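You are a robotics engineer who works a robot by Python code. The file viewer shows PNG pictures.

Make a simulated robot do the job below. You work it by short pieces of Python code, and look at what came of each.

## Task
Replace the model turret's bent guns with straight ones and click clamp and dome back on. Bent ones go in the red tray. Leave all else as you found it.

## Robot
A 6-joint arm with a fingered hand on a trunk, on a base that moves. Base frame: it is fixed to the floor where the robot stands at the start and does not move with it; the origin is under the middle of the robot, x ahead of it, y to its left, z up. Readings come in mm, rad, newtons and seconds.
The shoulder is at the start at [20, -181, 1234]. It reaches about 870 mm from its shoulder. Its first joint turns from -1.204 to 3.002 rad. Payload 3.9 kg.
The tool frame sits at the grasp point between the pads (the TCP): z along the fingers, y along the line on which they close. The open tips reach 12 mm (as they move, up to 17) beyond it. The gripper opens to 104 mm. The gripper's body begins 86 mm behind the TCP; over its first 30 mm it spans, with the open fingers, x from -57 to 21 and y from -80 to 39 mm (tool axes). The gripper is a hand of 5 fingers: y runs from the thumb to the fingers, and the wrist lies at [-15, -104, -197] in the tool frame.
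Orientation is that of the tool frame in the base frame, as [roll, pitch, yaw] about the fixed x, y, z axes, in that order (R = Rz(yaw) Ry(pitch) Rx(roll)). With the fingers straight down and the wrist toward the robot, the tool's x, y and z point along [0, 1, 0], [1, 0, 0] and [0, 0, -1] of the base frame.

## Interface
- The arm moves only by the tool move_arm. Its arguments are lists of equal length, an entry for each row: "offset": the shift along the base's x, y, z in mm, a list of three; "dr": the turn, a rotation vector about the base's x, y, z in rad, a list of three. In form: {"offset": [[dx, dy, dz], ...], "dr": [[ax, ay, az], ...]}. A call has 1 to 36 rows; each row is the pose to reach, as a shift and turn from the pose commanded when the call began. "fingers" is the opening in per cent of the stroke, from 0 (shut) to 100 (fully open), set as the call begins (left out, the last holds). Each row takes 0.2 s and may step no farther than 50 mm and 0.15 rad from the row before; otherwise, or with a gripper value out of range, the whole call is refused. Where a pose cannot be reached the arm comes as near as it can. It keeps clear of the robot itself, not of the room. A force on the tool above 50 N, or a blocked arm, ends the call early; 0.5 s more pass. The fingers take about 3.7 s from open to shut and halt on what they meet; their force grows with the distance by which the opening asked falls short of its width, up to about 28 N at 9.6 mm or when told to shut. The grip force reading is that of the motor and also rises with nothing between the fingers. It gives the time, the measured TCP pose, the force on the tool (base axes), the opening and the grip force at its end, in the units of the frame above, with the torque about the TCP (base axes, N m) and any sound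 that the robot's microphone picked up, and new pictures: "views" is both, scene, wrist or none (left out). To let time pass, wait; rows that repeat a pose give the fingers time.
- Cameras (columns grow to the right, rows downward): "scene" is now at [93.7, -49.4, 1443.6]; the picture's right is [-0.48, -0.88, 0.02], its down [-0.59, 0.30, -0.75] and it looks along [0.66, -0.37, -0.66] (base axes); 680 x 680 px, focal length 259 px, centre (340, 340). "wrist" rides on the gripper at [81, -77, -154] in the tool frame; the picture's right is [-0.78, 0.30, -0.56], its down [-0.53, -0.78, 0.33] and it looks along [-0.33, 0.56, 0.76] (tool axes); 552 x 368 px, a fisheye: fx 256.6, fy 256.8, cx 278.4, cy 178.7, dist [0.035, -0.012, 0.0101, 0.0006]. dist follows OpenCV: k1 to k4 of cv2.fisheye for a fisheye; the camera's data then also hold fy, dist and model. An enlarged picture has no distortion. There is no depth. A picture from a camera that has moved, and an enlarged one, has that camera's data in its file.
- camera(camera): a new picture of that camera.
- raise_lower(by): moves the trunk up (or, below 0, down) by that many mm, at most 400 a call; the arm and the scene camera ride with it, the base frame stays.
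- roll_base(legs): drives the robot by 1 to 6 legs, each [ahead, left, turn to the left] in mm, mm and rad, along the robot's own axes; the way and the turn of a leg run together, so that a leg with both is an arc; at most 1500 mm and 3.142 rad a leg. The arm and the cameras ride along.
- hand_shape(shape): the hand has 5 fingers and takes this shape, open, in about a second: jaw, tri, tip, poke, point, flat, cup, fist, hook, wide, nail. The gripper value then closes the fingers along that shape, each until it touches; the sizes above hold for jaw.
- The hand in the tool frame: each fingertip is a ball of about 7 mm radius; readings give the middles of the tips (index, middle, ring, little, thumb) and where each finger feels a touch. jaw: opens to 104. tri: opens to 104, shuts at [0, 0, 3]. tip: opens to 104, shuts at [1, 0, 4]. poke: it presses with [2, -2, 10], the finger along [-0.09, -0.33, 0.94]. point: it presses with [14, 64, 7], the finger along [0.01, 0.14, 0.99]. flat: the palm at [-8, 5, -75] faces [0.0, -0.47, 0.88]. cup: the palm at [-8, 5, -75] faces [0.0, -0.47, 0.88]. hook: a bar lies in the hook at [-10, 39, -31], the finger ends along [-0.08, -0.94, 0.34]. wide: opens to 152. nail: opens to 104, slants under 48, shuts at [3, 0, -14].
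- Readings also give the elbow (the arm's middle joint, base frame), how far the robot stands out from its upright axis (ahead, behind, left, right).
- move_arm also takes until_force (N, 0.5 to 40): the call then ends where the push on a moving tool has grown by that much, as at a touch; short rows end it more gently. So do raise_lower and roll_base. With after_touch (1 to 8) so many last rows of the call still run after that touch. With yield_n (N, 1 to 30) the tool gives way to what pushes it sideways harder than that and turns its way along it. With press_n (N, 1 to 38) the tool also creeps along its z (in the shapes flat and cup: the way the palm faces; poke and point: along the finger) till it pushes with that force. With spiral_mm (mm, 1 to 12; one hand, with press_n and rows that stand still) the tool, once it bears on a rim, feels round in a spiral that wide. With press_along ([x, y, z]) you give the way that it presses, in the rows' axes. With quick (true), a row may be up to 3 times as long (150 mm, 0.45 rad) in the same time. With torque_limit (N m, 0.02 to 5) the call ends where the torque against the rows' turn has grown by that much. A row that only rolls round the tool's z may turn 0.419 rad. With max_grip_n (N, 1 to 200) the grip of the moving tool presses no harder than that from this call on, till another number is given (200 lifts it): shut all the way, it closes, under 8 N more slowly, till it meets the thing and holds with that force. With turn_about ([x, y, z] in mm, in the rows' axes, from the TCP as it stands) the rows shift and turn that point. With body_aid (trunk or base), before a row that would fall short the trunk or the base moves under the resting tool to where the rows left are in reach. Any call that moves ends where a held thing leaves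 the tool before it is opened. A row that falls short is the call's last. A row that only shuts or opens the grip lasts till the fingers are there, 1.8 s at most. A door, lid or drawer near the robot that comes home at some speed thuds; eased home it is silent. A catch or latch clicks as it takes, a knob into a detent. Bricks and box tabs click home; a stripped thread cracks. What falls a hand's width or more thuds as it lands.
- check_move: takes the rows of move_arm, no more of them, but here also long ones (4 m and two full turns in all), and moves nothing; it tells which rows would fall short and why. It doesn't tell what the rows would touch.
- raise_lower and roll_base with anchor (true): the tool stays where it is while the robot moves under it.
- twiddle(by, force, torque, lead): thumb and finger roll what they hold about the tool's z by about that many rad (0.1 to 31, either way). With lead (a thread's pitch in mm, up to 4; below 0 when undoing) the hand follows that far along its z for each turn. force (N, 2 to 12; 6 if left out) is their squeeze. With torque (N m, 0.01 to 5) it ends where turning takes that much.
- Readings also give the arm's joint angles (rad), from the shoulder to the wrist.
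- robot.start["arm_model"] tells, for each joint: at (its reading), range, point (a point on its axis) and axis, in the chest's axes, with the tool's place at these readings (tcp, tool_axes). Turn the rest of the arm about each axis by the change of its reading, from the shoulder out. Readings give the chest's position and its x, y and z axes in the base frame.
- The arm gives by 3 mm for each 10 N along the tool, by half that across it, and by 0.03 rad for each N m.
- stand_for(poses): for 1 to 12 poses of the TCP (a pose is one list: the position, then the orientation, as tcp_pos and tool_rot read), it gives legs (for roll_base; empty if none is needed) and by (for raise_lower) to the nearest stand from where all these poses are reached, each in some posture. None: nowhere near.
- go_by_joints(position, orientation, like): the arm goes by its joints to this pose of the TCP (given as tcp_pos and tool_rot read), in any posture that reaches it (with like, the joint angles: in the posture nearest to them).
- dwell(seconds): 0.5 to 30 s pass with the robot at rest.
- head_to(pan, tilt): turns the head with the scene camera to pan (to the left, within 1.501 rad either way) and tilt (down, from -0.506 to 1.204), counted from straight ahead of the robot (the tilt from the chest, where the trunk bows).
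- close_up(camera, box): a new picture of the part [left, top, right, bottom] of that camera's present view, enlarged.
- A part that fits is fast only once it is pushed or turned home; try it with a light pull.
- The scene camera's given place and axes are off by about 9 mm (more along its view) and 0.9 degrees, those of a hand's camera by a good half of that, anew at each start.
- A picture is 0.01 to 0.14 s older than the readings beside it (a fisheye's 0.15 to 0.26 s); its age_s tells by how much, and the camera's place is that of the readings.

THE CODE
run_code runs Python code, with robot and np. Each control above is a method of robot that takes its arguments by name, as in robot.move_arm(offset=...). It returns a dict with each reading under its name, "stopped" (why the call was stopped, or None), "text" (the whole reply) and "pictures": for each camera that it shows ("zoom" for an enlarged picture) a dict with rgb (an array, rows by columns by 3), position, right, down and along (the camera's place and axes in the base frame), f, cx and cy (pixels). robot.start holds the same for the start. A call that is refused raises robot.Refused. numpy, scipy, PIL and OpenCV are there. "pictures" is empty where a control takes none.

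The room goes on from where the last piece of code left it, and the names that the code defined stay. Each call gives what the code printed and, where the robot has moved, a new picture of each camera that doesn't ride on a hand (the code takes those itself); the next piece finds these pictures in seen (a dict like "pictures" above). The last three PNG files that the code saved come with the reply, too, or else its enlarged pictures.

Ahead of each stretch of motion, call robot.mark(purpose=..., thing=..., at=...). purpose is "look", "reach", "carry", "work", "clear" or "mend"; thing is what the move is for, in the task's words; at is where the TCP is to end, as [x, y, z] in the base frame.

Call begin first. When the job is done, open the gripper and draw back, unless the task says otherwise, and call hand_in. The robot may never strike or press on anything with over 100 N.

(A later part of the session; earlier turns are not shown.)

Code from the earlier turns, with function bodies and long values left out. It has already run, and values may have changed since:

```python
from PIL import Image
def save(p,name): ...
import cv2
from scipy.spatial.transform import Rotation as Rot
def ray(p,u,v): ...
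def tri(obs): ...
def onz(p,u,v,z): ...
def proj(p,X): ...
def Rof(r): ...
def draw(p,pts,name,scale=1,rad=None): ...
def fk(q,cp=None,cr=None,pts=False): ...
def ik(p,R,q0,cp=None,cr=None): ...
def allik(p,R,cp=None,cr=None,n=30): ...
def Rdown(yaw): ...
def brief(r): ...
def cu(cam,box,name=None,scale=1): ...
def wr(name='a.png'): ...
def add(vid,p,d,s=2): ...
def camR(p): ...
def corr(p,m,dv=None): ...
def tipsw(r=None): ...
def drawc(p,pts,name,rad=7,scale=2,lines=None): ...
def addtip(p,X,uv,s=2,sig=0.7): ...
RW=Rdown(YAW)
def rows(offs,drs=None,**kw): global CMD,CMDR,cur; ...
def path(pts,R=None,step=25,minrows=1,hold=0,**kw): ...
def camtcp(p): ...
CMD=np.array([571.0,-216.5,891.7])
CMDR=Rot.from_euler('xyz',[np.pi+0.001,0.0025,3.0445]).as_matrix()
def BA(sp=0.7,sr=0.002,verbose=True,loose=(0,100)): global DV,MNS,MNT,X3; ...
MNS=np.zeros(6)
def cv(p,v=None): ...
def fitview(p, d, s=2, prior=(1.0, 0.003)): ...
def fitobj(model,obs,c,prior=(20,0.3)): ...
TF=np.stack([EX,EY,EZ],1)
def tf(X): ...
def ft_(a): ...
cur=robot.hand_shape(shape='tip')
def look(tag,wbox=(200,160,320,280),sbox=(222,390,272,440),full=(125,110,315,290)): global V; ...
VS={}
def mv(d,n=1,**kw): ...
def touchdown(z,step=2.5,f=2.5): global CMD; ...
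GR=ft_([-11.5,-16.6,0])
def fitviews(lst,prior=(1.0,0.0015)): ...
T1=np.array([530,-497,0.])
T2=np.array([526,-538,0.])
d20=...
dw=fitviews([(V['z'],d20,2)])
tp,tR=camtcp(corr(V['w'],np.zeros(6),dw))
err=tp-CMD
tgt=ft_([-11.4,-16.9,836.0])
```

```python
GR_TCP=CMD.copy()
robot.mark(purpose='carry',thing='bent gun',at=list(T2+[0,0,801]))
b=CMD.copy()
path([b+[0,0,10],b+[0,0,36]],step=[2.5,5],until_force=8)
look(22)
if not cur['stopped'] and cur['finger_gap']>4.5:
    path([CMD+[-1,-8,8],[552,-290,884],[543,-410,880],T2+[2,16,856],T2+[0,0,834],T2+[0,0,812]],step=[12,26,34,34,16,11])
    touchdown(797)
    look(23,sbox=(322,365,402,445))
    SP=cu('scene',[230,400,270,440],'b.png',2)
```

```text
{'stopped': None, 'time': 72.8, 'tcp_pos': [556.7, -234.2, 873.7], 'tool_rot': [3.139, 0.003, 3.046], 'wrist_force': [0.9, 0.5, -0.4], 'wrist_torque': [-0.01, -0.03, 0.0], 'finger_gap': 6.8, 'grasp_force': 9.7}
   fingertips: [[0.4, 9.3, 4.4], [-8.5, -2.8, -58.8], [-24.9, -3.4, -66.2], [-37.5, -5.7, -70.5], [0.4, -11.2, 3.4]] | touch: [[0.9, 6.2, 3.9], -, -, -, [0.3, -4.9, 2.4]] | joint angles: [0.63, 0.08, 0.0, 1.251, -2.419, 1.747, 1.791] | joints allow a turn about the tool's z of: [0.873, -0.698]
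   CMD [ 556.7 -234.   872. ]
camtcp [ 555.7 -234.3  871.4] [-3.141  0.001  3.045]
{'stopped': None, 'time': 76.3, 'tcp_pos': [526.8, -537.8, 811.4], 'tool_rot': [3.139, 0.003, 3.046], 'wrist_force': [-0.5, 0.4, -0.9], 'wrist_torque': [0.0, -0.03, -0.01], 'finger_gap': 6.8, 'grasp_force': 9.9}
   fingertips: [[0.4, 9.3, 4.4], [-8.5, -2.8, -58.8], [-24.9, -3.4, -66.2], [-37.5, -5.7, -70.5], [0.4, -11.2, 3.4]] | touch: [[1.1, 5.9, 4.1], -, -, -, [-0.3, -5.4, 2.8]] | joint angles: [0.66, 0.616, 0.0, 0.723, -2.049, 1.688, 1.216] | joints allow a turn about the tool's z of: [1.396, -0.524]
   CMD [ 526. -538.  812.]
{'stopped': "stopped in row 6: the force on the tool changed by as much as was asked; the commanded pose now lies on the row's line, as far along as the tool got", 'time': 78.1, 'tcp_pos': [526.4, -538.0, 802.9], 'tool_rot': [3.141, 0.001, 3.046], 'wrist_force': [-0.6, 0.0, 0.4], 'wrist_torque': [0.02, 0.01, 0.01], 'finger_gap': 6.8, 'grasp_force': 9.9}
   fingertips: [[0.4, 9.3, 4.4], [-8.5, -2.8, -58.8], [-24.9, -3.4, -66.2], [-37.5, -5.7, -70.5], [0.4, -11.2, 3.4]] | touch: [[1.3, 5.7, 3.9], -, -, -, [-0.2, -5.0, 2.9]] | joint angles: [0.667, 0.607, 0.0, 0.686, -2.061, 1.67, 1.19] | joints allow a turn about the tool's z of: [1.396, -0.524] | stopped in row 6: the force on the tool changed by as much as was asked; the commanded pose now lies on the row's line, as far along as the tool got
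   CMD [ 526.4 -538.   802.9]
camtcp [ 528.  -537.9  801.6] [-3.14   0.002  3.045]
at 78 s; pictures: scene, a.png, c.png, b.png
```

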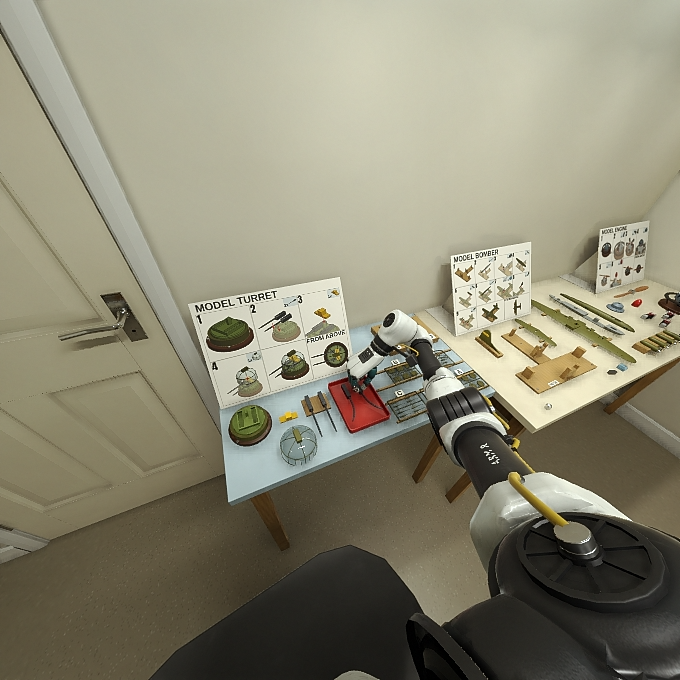

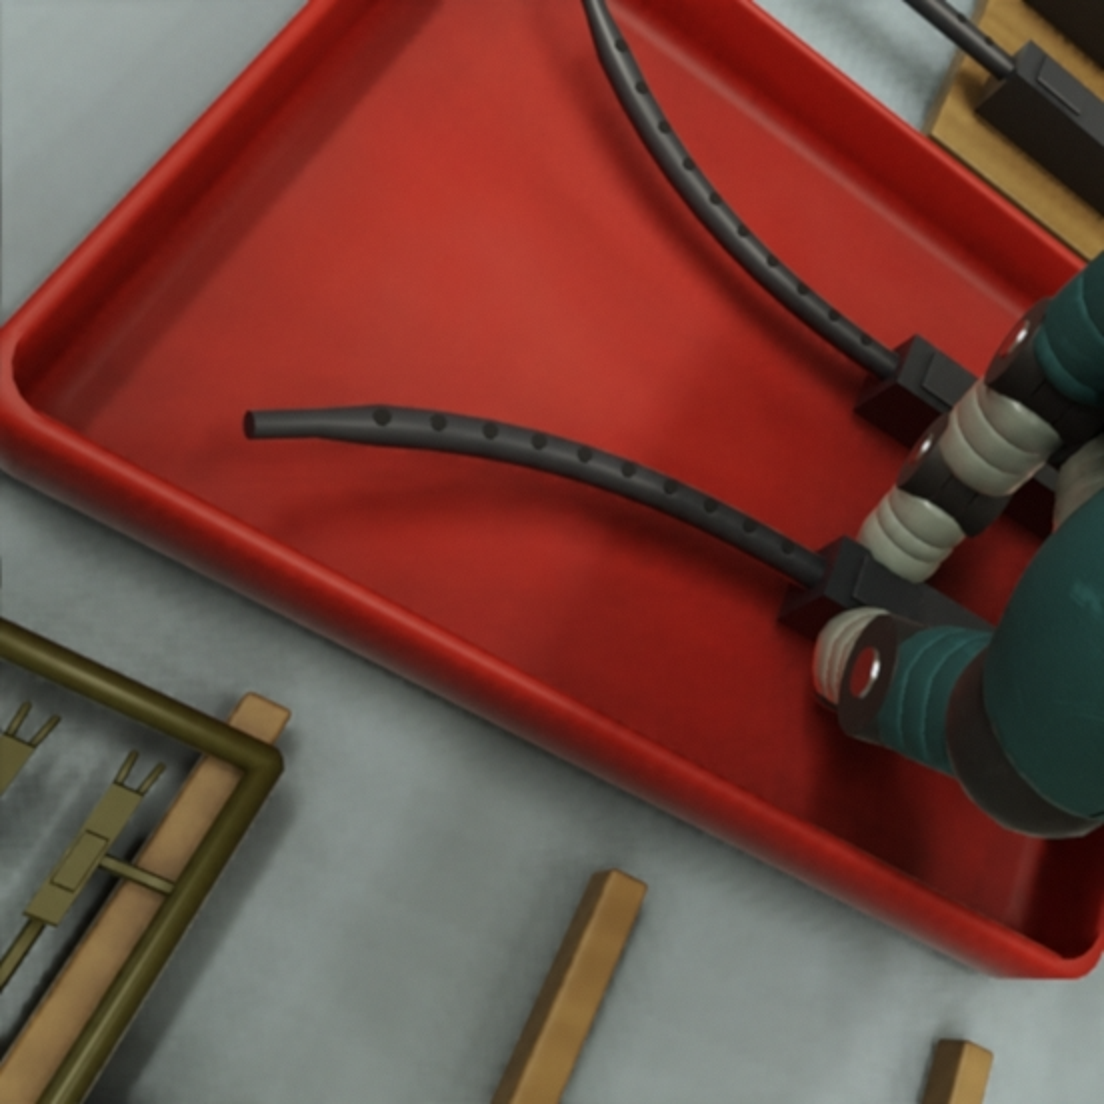

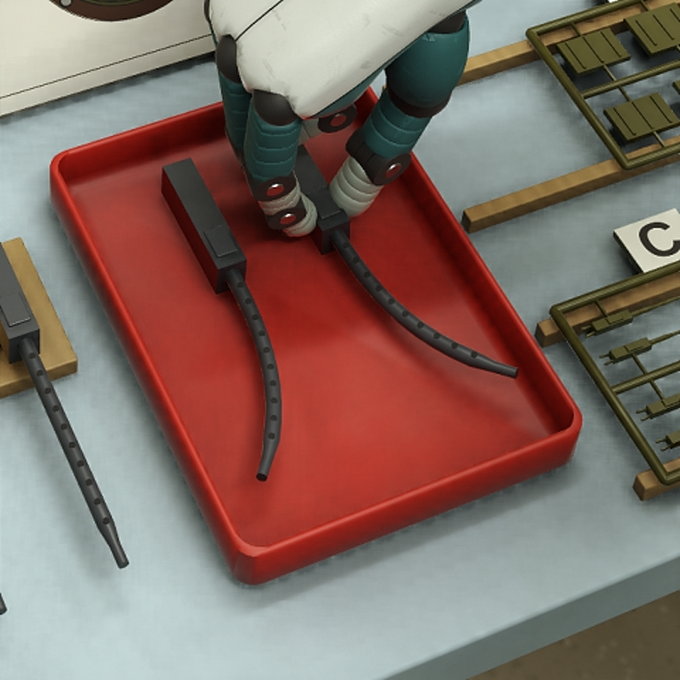

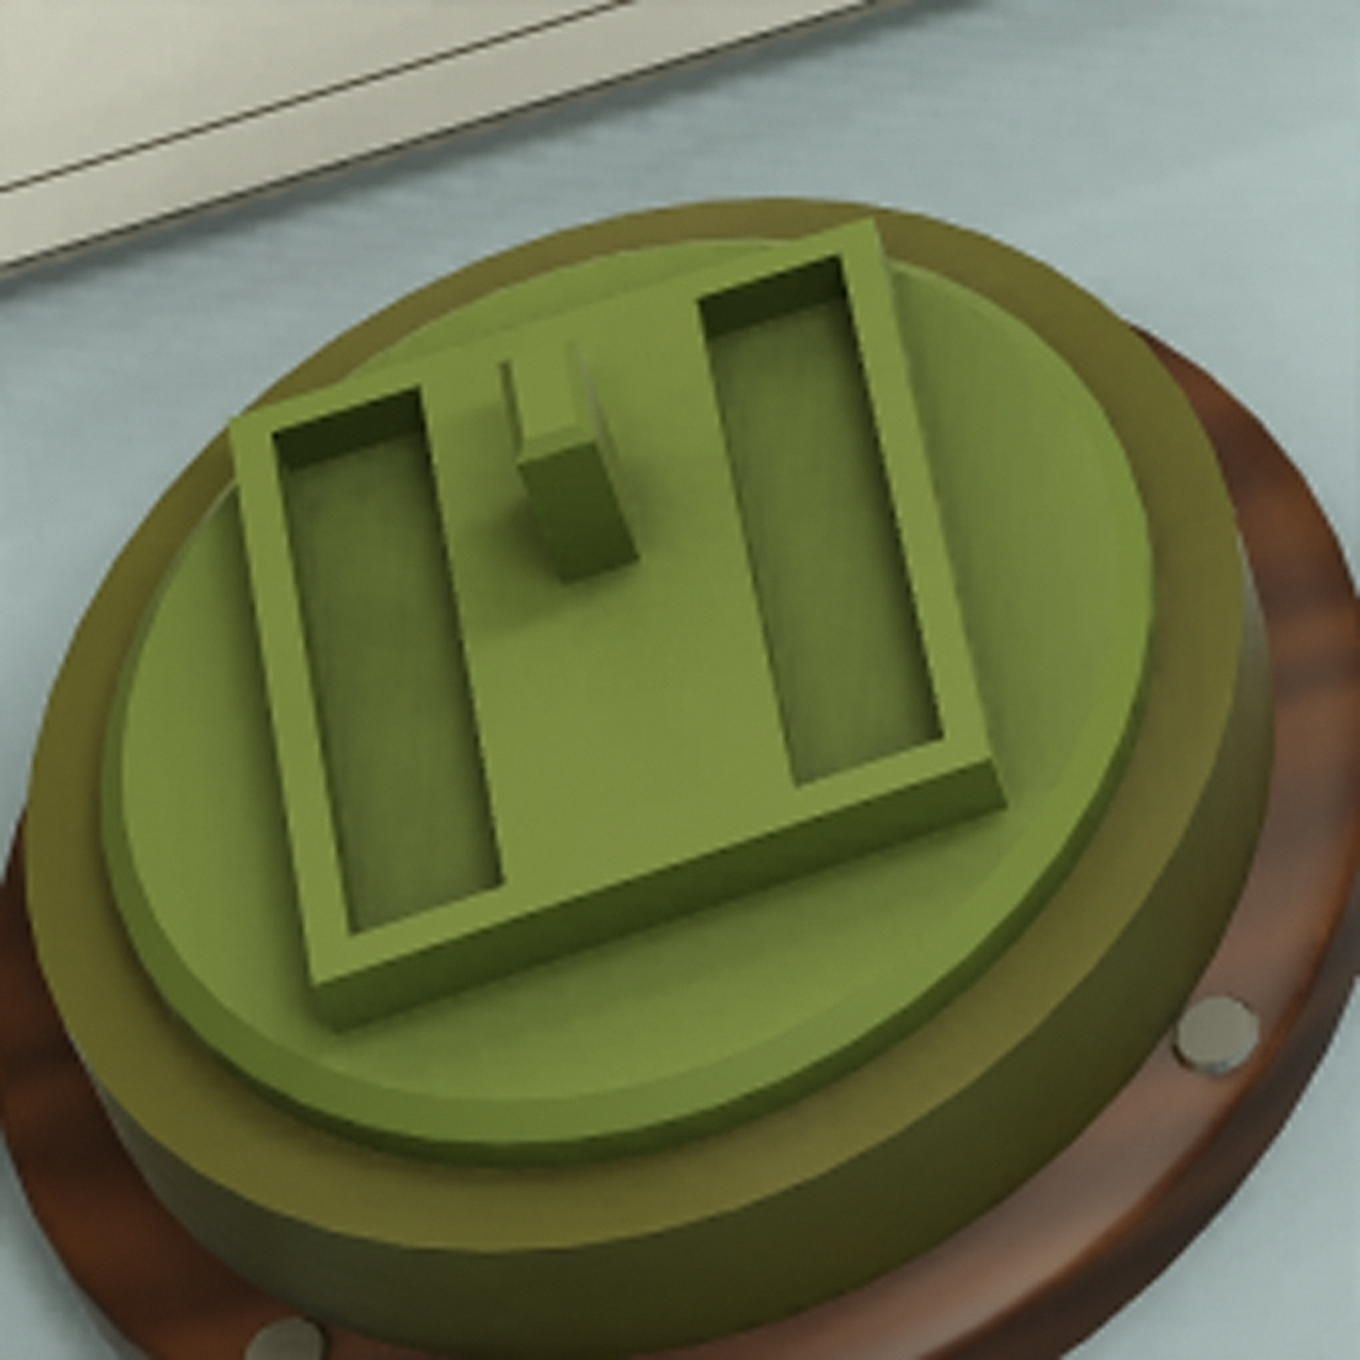

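```python
CMD[2]=802.1
robot.mark(purpose='clear',thing='bent gun',at=list(T2+[0,0,825]))
rows([[0,0,0]],fingers=18)
G2=ft_([-15.4,-203.7,806.7]);G1=ft_([-15.2,-163.7,806.7])
robot.mark(purpose='reach',thing='straight gun',at=list(G2))
path([T2+[0,0,822],T2+[3,25,836],G2+[-2,-20,28],G2+[0,0,20],G2+[0,0,13]],step=[10,16,26,12,4],hold=1)
look(24,sbox=(292,382,342,432))
```

```text
{'stopped': None, 'time': 79.4, 'tcp_pos': [525.3, -538.7, 803.0], 'tool_rot': [3.141, 0.001, 3.046], 'wrist_force': [-0.8, 0.6, -0.8], 'wrist_torque': [0.02, -0.02, -0.01], 'finger_gap': 18.8, 'grasp_force': 0.0}
   mean force: [0.16, -0.09, 0.41] | fingertips: [[-0.2, 16.5, 4.4], [-9.2, -4.9, -51.5], [-25.6, -6.4, -57.3], [-36.6, -8.4, -65.2], [0.1, -17.1, 2.7]] | joint angles: [0.663, 0.609, 0.0, 0.689, -2.059, 1.67, 1.192] | joints allow a turn about the tool's z of: [1.396, -0.524]
   CMD [ 526.  -538.   802.1]
{'stopped': None, 'time': 82.2, 'tcp_pos': [536.6, -419.7, 819.9], 'tool_rot': [3.139, 0.001, 3.046], 'wrist_force': [0.1, -0.3, -0.8], 'wrist_torque': [0.02, -0.03, -0.01], 'finger_gap': 18.8, 'grasp_force': 0.1}
   fingertips: [[-0.2, 16.5, 4.4], [-7.4, -3.6, -46.6], [-25.0, -6.7, -54.7], [-35.1, -7.8, -62.1], [0.1, -17.1, 2.7]] | joint angles: [0.565, 0.447, 0.0, 1.044, -2.117, 1.681, 1.497] | joints allow a turn about the tool's z of: [1.222, -0.698]
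   CMD [ 535.5 -419.6  819.7]
camtcp [ 535.5 -419.1  819.1] [-3.139 -0.001  3.045]
at 82 s; pictures: scene, a.png, b.png, c.png
```

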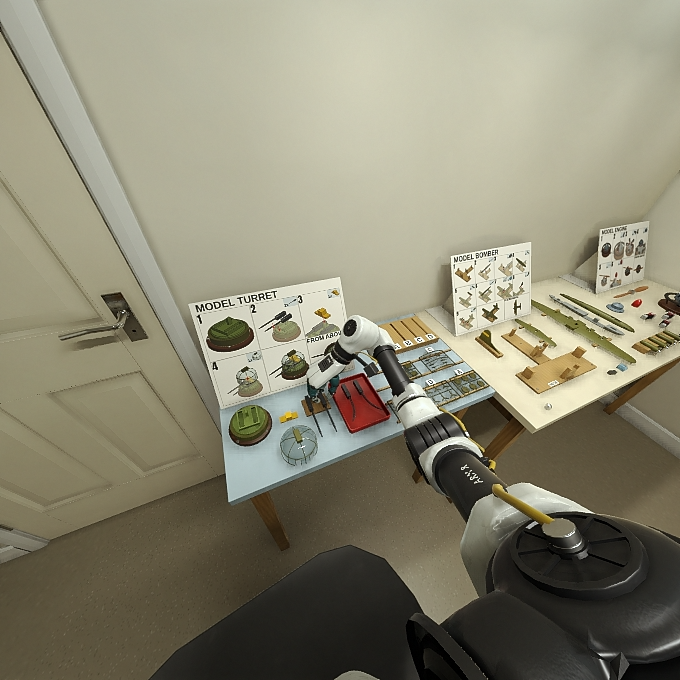

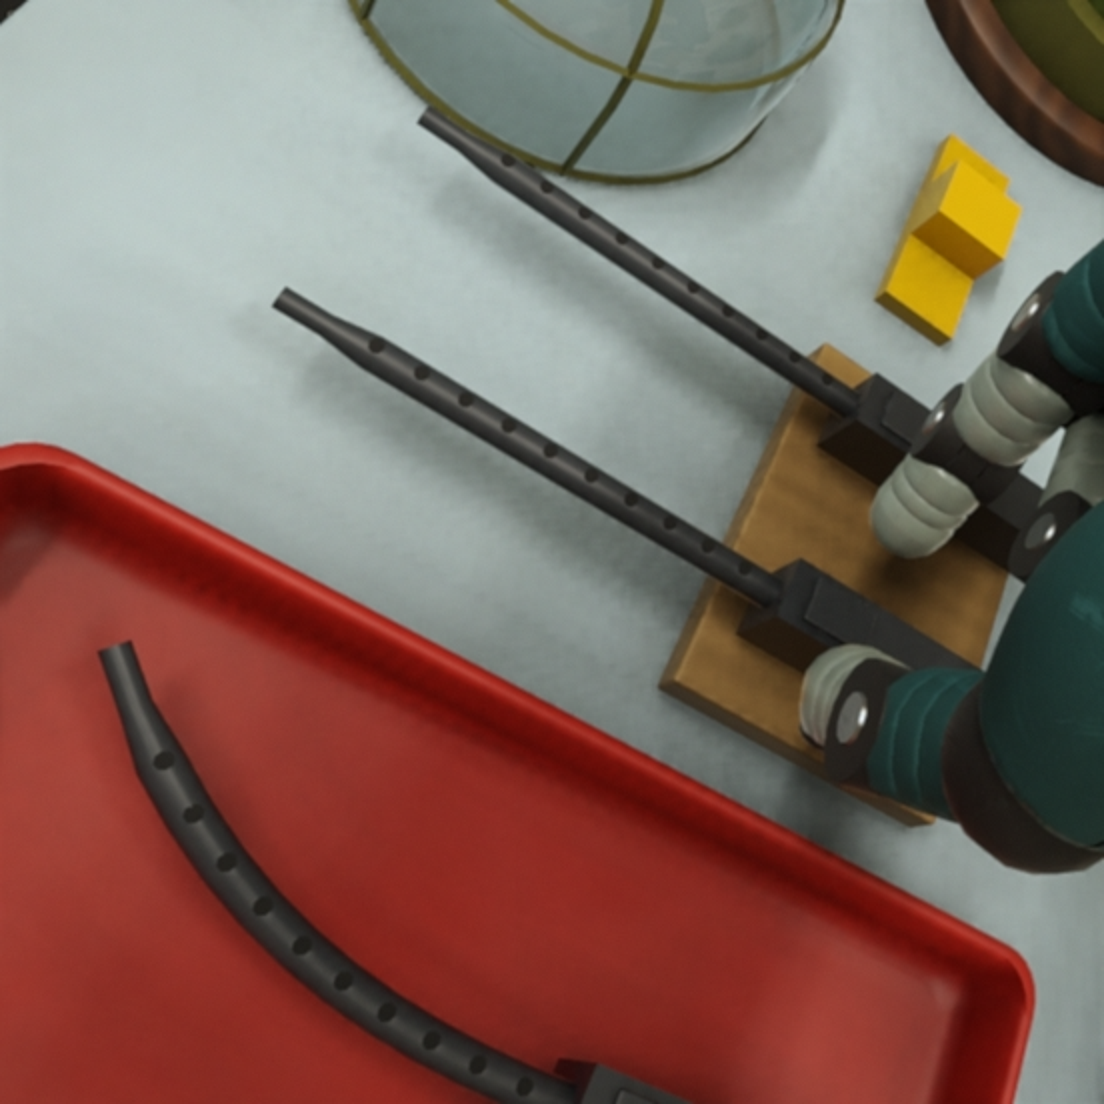

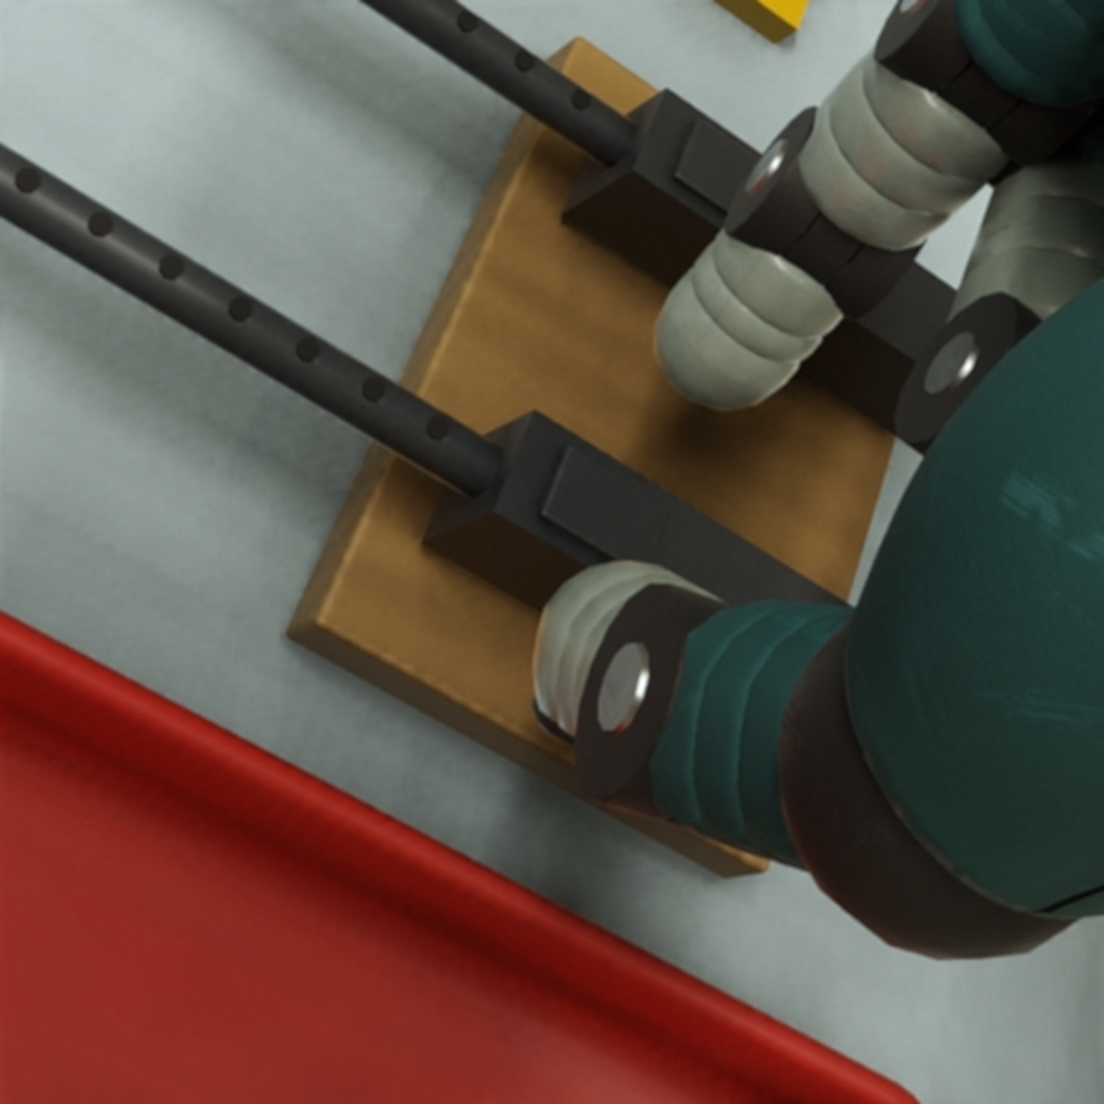

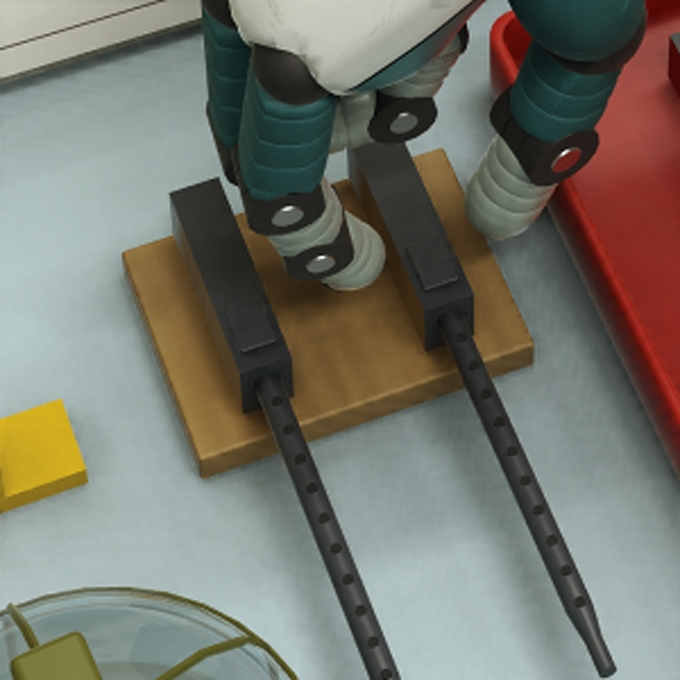

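```python
dw=fitviews([(V['z'],{'g2FL':(535,410),'g2FR':(493,512),'g1FL':(667,88),'g1FR':(633,170),'blkFL':(581,37),'blkFR':(315,623)},2),(V['w'],{'g2tip':(280,297),'g1tip':(424,115),'g2h':(376,344),'g1h':(509,160)},2)])
tp,tR=camtcp(corr(V['w'],np.zeros(6),dw));print(tf(tp),tf(CMD),Rot.from_matrix(tR@RW.T).as_rotvec()*1000)
qz=corr(V['z'],MNT,dw);qw=corr(V['w'],MNT,dw)
o=(X3['g2FL']+X3['g2FR'])/2
for n,q,uv,dz in [('h10',qz,(437,427),-3),('h9',qz,(373,388),-3),('h1',qw,(376,344),-3),('tip',qw,(280,297),-6),('FRb',qz,(422,541),-16),('FR',qz,(493,512),0),('FL',qz,(535,410),0)]:
    print(n,((onz(q,uv[0]/2,uv[1]/2,o[2]+dz)-o)@TF).round(2))
err=tp-CMD;print(err)
if np.abs(err).max()<2:
    tgt=G2-err
    robot.mark(purpose='reach',thing='straight gun',at=list(tgt))
    path([tgt+[0,0,6],tgt],step=[5,3],until_force=4)
    if cur['stopped']: CMD[:2]=tgt[:2]
    else: rows([[0,0,0]],fingers=0,max_grip_n=10)
    look(25,sbox=(292,382,342,432))
```

```text
view corr [ 0.3 -0.6  0.9] [ 0.4 -0.9  2.8] [0.8 0.3 1.5 0.6 3.1 4.3 0.3 1.4 0.7 0.4]
[ -15.1 -203.4  820.1] [ -15.4 -203.7  819.7] [-2.207  0.387 -1.123]
h10 [-7.09  0.37 -3.  ]
h9 [-14.25   0.42  -3.  ]
h1 [-71.56   0.68  -3.  ]
tip [-85.54   0.72  -6.  ]
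FRb [  0.64  -4.51 -16.  ]
FR [ 0.03 -5.47  0.  ]
FL [0.11 5.6  0.  ]
[0.304 0.277 0.383]
{'stopped': None, 'time': 83.3, 'tcp_pos': [535.5, -419.9, 805.8], 'tool_rot': [3.141, 0.001, 3.046], 'wrist_force': [-0.2, -0.8, 0.8], 'wrist_torque': [-0.02, -0.02, 0.03], 'finger_gap': 18.8, 'grasp_force': 0.0}
   fingertips: [[-0.2, 16.5, 4.4], [-7.4, -3.6, -46.6], [-25.0, -6.7, -54.7], [-35.1, -7.8, -62.1], [0.1, -17.1, 2.7]] | joint angles: [0.562, 0.44, 0.0, 1.009, -2.126, 1.655, 1.466] | joints allow a turn about the tool's z of: [1.222, -0.873]
   CMD [ 535.2 -419.9  806.3]
{'stopped': None, 'time': 84.7, 'tcp_pos': [536.2, -421.2, 805.9], 'tool_rot': [3.141, 0.003, 3.046], 'wrist_force': [0.2, 0.3, 0.5], 'wrist_torque': [0.0, 0.01, -0.01], 'finger_gap': 8.5, 'grasp_force': 10.5}
   mean force: [0.04, 0.2, 0.37] | fingertips: [[1.2, 9.5, 3.7], [-8.2, -3.0, -52.8], [-22.8, -7.4, -59.5], [-36.7, -8.2, -67.4], [0.1, -12.1, 2.5]] | touch: [[0.9, 4.3, 3.3], -, -, -, [0.2, -5.8, 1.8]] | joint angles: [0.559, 0.442, 0.0, 1.014, -2.124, 1.656, 1.47] | joints allow a turn about the tool's z of: [1.222, -0.873]
   CMD [ 535.2 -419.9  806.3]
camtcp [ 535.  -419.6  805.8] [-3.141  0.     3.045]
at 85 s; pictures: scene, a.png, b.png, c.png
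```

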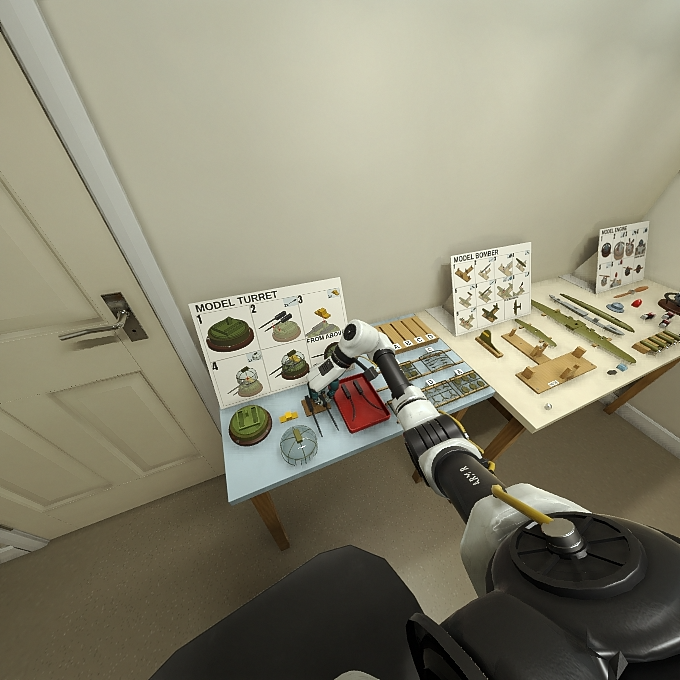

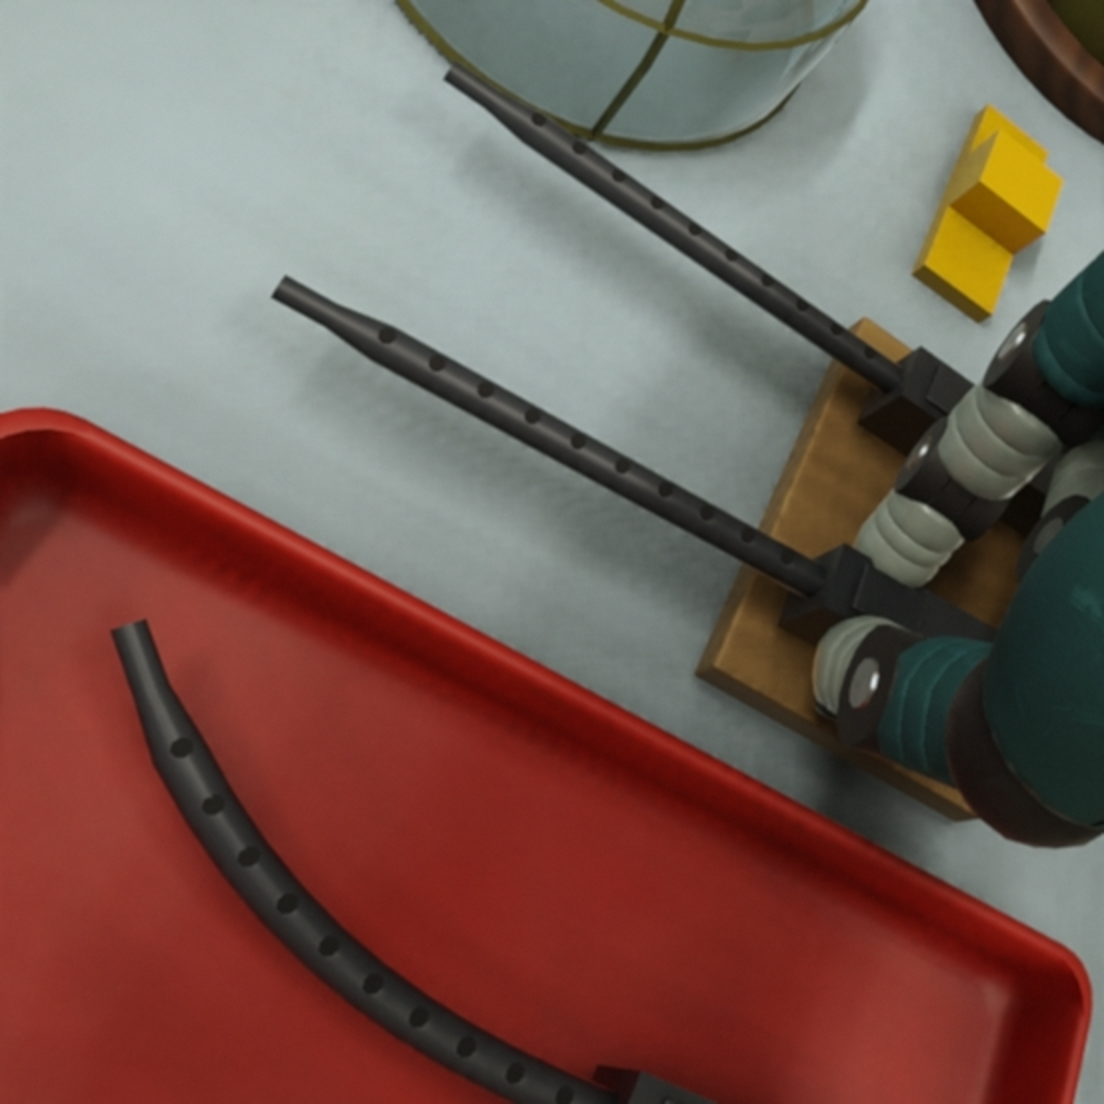

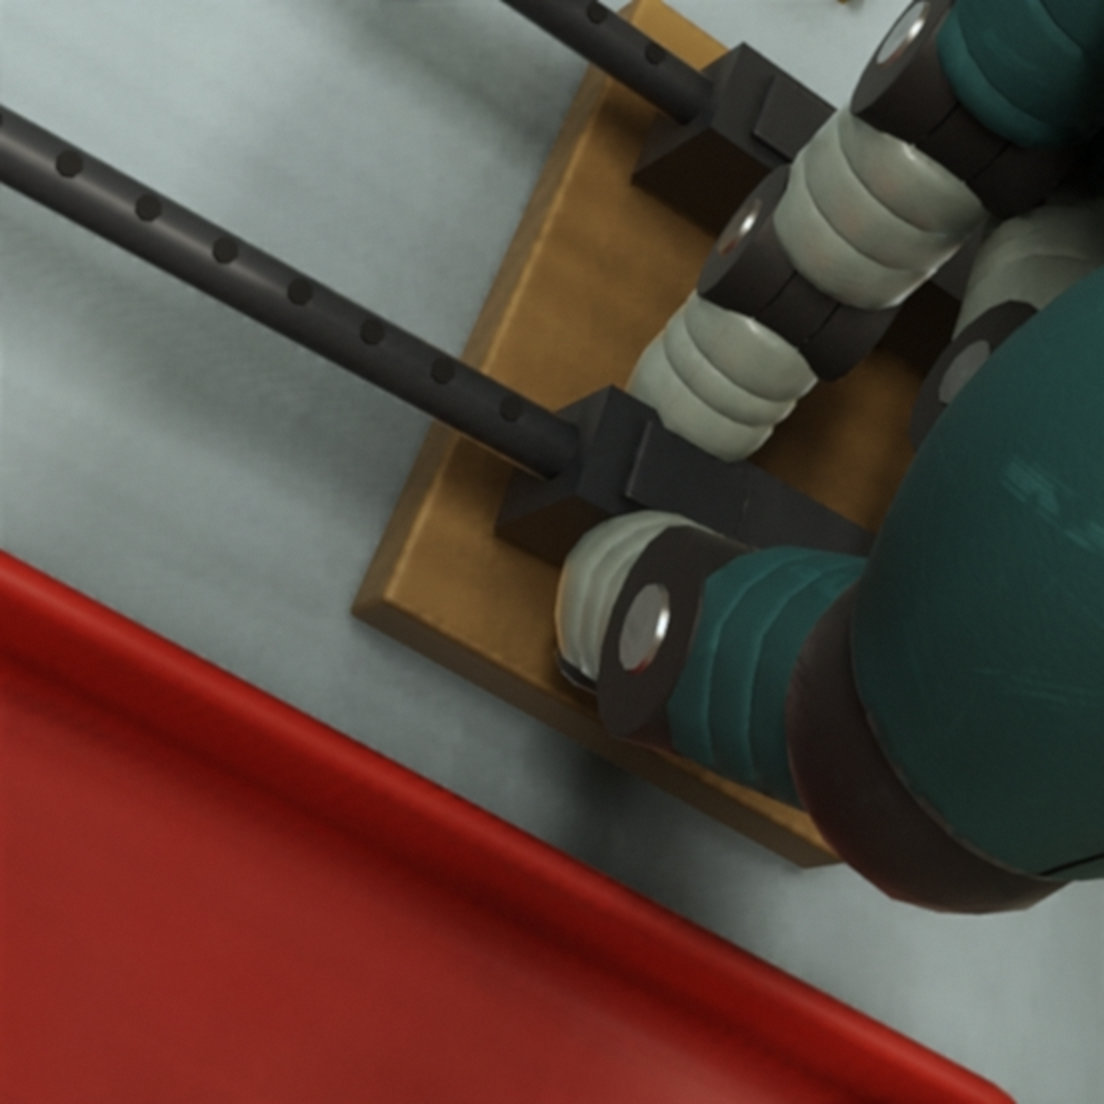

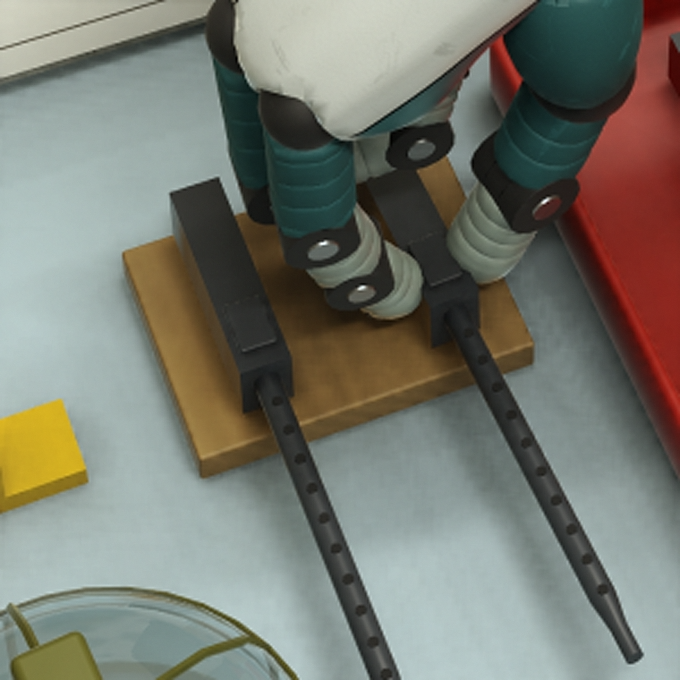

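```python
GM={'FL':(0,5.5,0),'FR':(0,-5.5,0),'BL':(48,5.5,0),'BR':(48,-5.5,0),'FRb':(0,-5.5,-14.5),'FLb':(0,5.5,-14.5),'tip':(-85.5,0,-6)}
for k in range(10): GM['h%d'%(10-k)]=(-7.1-7.16*k,0,-3)
GM={k:np.array(v,float) for k,v in GM.items()}
def fitgun(obs,o0,model=None):
    model=GM if model is None else model
    M={k:o0+TF@v for k,v in model.items()}
    x=fitobj(M,obs,o0)
    R=Rot.from_rotvec(x[3:]).as_matrix();o=o0+x[:3]
    print('origin',tf(o),'rot (turret axes) deg',np.degrees(x[3:]@TF).round(2))
    return o,R
dw=fitviews([(V['z'],{'g1FL':(744,42),'g1FR':(710,124)},2),(V['w'],{'g1tip':(449,72),'g1h':(539,119)},2)])
ds=fitviews([(VS[24]['s'],{'g1BL':(169,194),'g1BR':(219,178),'g1FL':(239,374),'g1FR':(293,357),'g2FL':(424,311),'g2FR':(473,294),'g2tip':(607,670),'g2h':(579,602)},1)])
tp,tR=camtcp(corr(V['w'],np.zeros(6),dw));print(tf(tp),tf(CMD))
go,gR=fitgun([(corr(V['z'],MNT,dw),{'FL':(612,385),'FR':(575,494),'FRb':(494,533),'h10':(511,408),'h9':(442,370),'h6':(225,250)},2),(corr(V['w'],MNT,dw),{'tip':(279,286),'h1':(386,334)},2),(corr(V['s'],MNS,ds),{'tip':(634,658),'h1':(602,590),'h10':(468,329),'FL':(425,305),'FR':(473,284)},1)],(X3['g2FL']+X3['g2FR'])/2)
print('origin rel tcp',(go-tp)@TF)
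# pockets from the empty-pocket scene picture
dsp=fitviews([(SP,{'s2':(1217,1033),'qLFR':(505,883),'qRFR':(945,737),'pFR':(991,755),'pFRb':(1007,805)},2)])
q=corr(SP,MNS,dsp)
PK={'qLFL':(351,935),'qLFR':(505,883),'qLBL':(271,434),'qLBR':(421,385),'qRFL':(797,787),'qRFR':(945,737),'qRBL':(695,299),'qRBR':(839,253),'pFL':(312,985),'pBL':(228,420),'pBR':(873,217),'oFL':(562,585),'oFR':(640,559)}
for k,uv in PK.items():
    X=onz(q,uv[0]/2,uv[1]/2,823.55);print(k,tf(X),tf(X3[k]) if k in X3 else '')
    if k not in X3: X3[k]=X
```

```text
view corr [0.4 0.4 0.3] [ 0.3 -0.4  0.2] [1.6 1.3 1.  1.2]
view corr [-0.2  0.   0.1] [ 0.1 -0.  -0.3] [0.5 0.5 0.4 0.9 0.3 0.3 0.5 0. ]
[ -15.5 -203.1  806.2] [ -15.7 -204.   806.3]
obj shift [ 0.  -1.   1.1] rot deg [-2.8  0.4  2.5] [0.2 0.6 0.2 0.2 0.2 0.1 0.2 0.1 0.2 0.1 0.7 1.  1.2]
origin [ -25.7 -204.6  805.2] rot (turret axes) deg [-2.85  0.15  2.52]
origin rel tcp [-10.211  -1.5    -0.992]
view corr [ 0.  -0.1  0. ] [-0.1 -0.  -0.1] [0.1 0.1 0.1 0.2 0.2]
qLFL [-22.3  22.8 823.6] 
qLFR [-22.3  11.2 823.6] [-22.3  11.2 823.6]
qLBL [ 26.2  22.7 823.6] 
qLBR [ 26.3  10.8 823.6] 
qRFL [-22.5 -11.3 823.6] 
qRFR [-22.5 -22.8 823.6] [-22.5 -22.8 823.5]
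qRBL [ 26.1 -11.3 823.6] 
qRBR [ 26.1 -23.1 823.6] 
pFL [-25.5  26.2 823.6] 
pBL [ 28.9  25.7 823.6] 
pBR [ 28.6 -26.3 823.6] 
oFL [  2.9   3.  823.6] 
oFR [  3.   -3.2 823.6]
at 85 s; pictures: none, as the robot has not moved
```

```python
RP=Rot.from_rotvec([0,0,np.radians(-0.2)]).as_matrix()
def plan(o,R,o_t,R_t,tp):
    dR=R_t@R.T
    return o_t+dR@(tp-o)+(CMD-tp),dR@CMDR
pt,Rt=plan(go,gR,ft_([-22.1,-17.05,841.5]),RP,tp);print(tf(pt))
robot.mark(purpose='carry',thing='straight gun',at=list(pt-[0,0,8.5]))
b=CMD.copy()
path([b+[0,0,8],b+[0,0,22]],step=[4,7])
path([b+[2,8,52],b+[6,45,72],pt+[-4,-45,36],pt+[0,-8,24],pt+[0,0,12],pt],R=Rt,step=[15,22,32,20,8,4],hold=2)
look(26,sbox=(228,392,288,452))
```

```text
[-12.  -16.9 842.7]
{'stopped': None, 'time': 85.9, 'tcp_pos': [535.7, -420.7, 828.7], 'tool_rot': [3.141, 0.003, 3.046], 'wrist_force': [-0.4, -0.6, 0.6], 'wrist_torque': [0.02, 0.02, -0.02], 'finger_gap': 8.6, 'grasp_force': 10.1}
   fingertips: [[1.2, 9.5, 3.7], [-8.4, -1.8, -58.4], [-25.5, -5.1, -65.5], [-37.1, -6.3, -70.0], [0.1, -12.1, 2.5]] | touch: [[0.7, 6.0, 3.6], -, -, -, [0.5, -5.4, 1.7]] | joint angles: [0.565, 0.456, 0.0, 1.072, -2.108, 1.696, 1.518] | joints allow a turn about the tool's z of: [1.222, -0.698]
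   CMD [ 535.2 -419.9  828.3]
{'stopped': None, 'time': 89.7, 'tcp_pos': [556.4, -234.5, 840.9], 'tool_rot': [3.093, 0.003, 3.001], 'wrist_force': [0.4, 0.1, -0.2], 'wrist_torque': [-0.02, -0.01, -0.02], 'finger_gap': 7.3, 'grasp_force': 10.0}
   mean force: [0.61, 0.31, -0.35] | fingertips: [[1.2, 9.5, 3.7], [-8.4, -1.8, -58.4], [-25.1, -5.1, -65.9], [-36.7, -5.8, -70.9], [0.4, -11.8, 3.2]] | touch: [[0.7, 5.0, 3.8], -, -, -, [0.1, -5.4, 2.4]] | joint angles: [0.579, 0.096, 0.0, 1.206, -2.37, 1.641, 1.765] | joints allow a turn about the tool's z of: [1.047, -1.222]
   CMD [ 556.1 -234.   842.7]
camtcp [ 557.4 -234.5  841.4] [3.096 0.003 3.001]
at 90 s; pictures: scene, a.png, b.png, c.png
```

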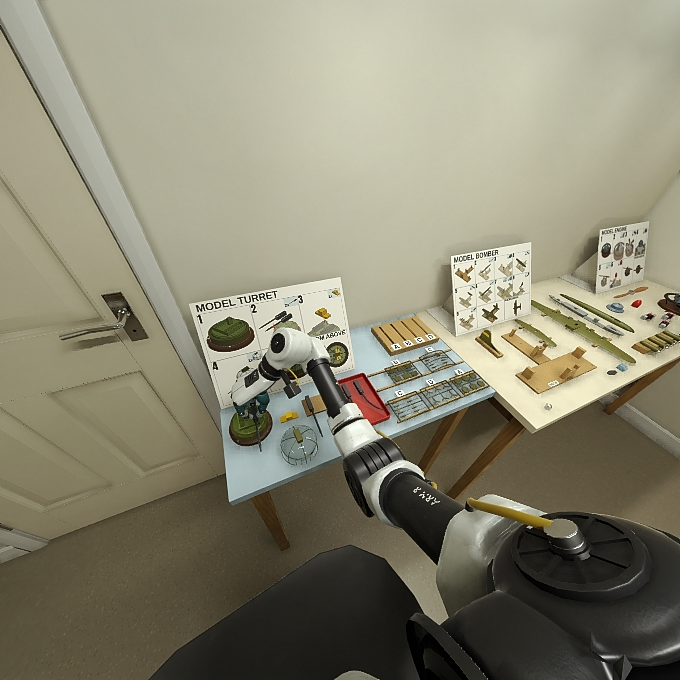

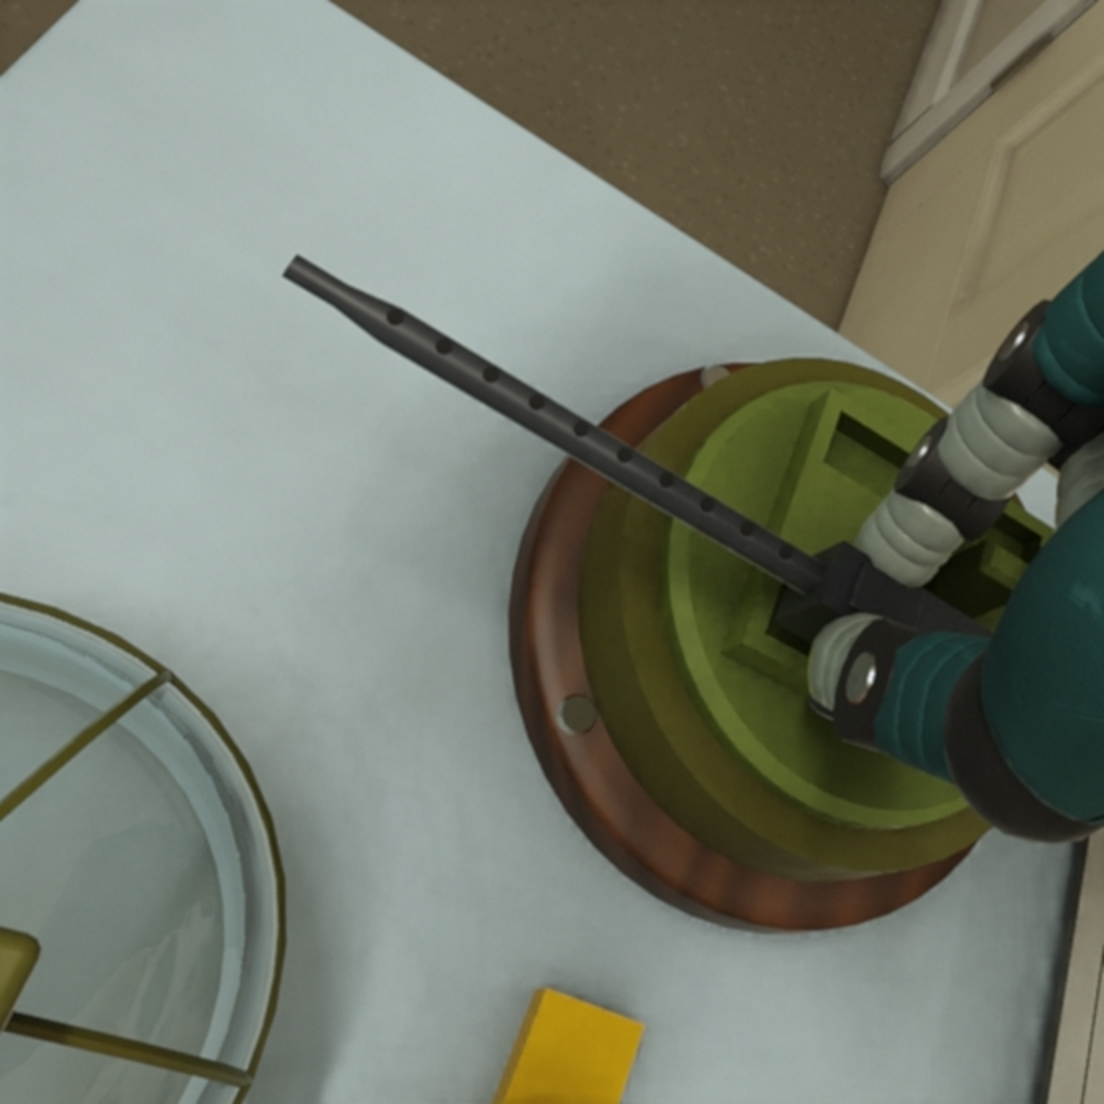

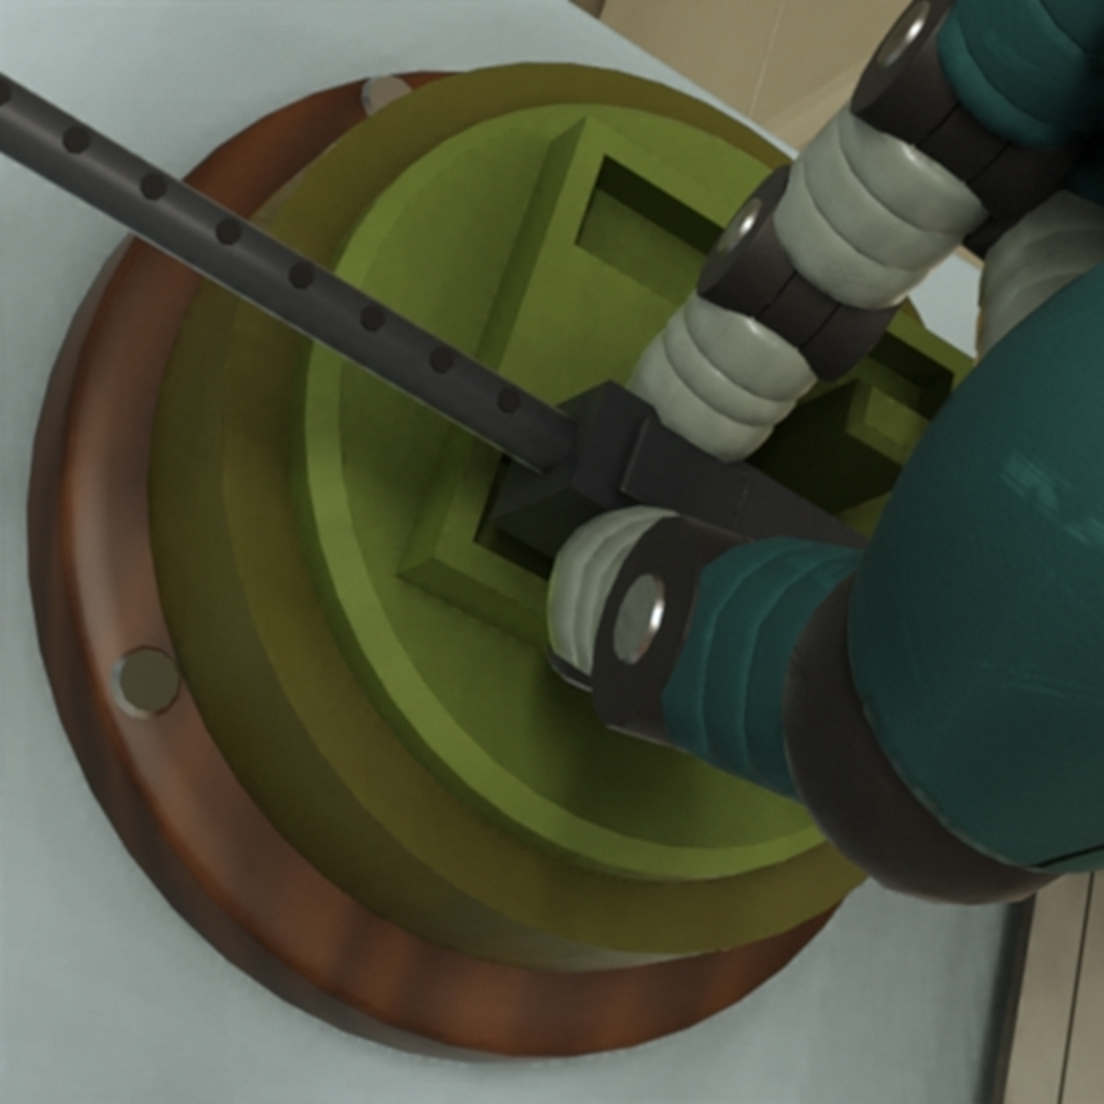

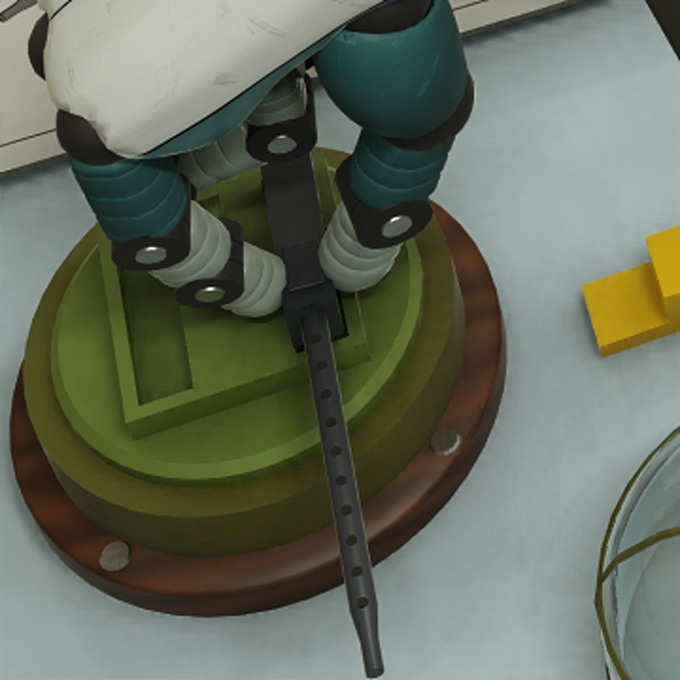

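```python
def bright(p,name,scale=2,g=0.5):
    a=cv2.resize(p['rgb'],None,fx=scale,fy=scale,interpolation=cv2.INTER_CUBIC).astype(float)/255
    Image.fromarray((np.clip(a*1.6,0,1)**g*255).astype(np.uint8)).save(name)
def cuavg(cam,box,n=3):
    ps=[cu(cam,box) for _ in range(n)];p=ps[0];p['rgb']=np.mean([x['rgb'] for x in ps],0).round().astype(np.uint8);return p
V['zz']=cuavg('wrist',(232,168,302,238));bright(V['zz'],'a.png',g=0.7)
V['ss']=cuavg('scene',(234,402,272,440));bright(V['ss'],'b.png',g=0.7)
```

```text
at 90 s; pictures: a.png, b.png
```

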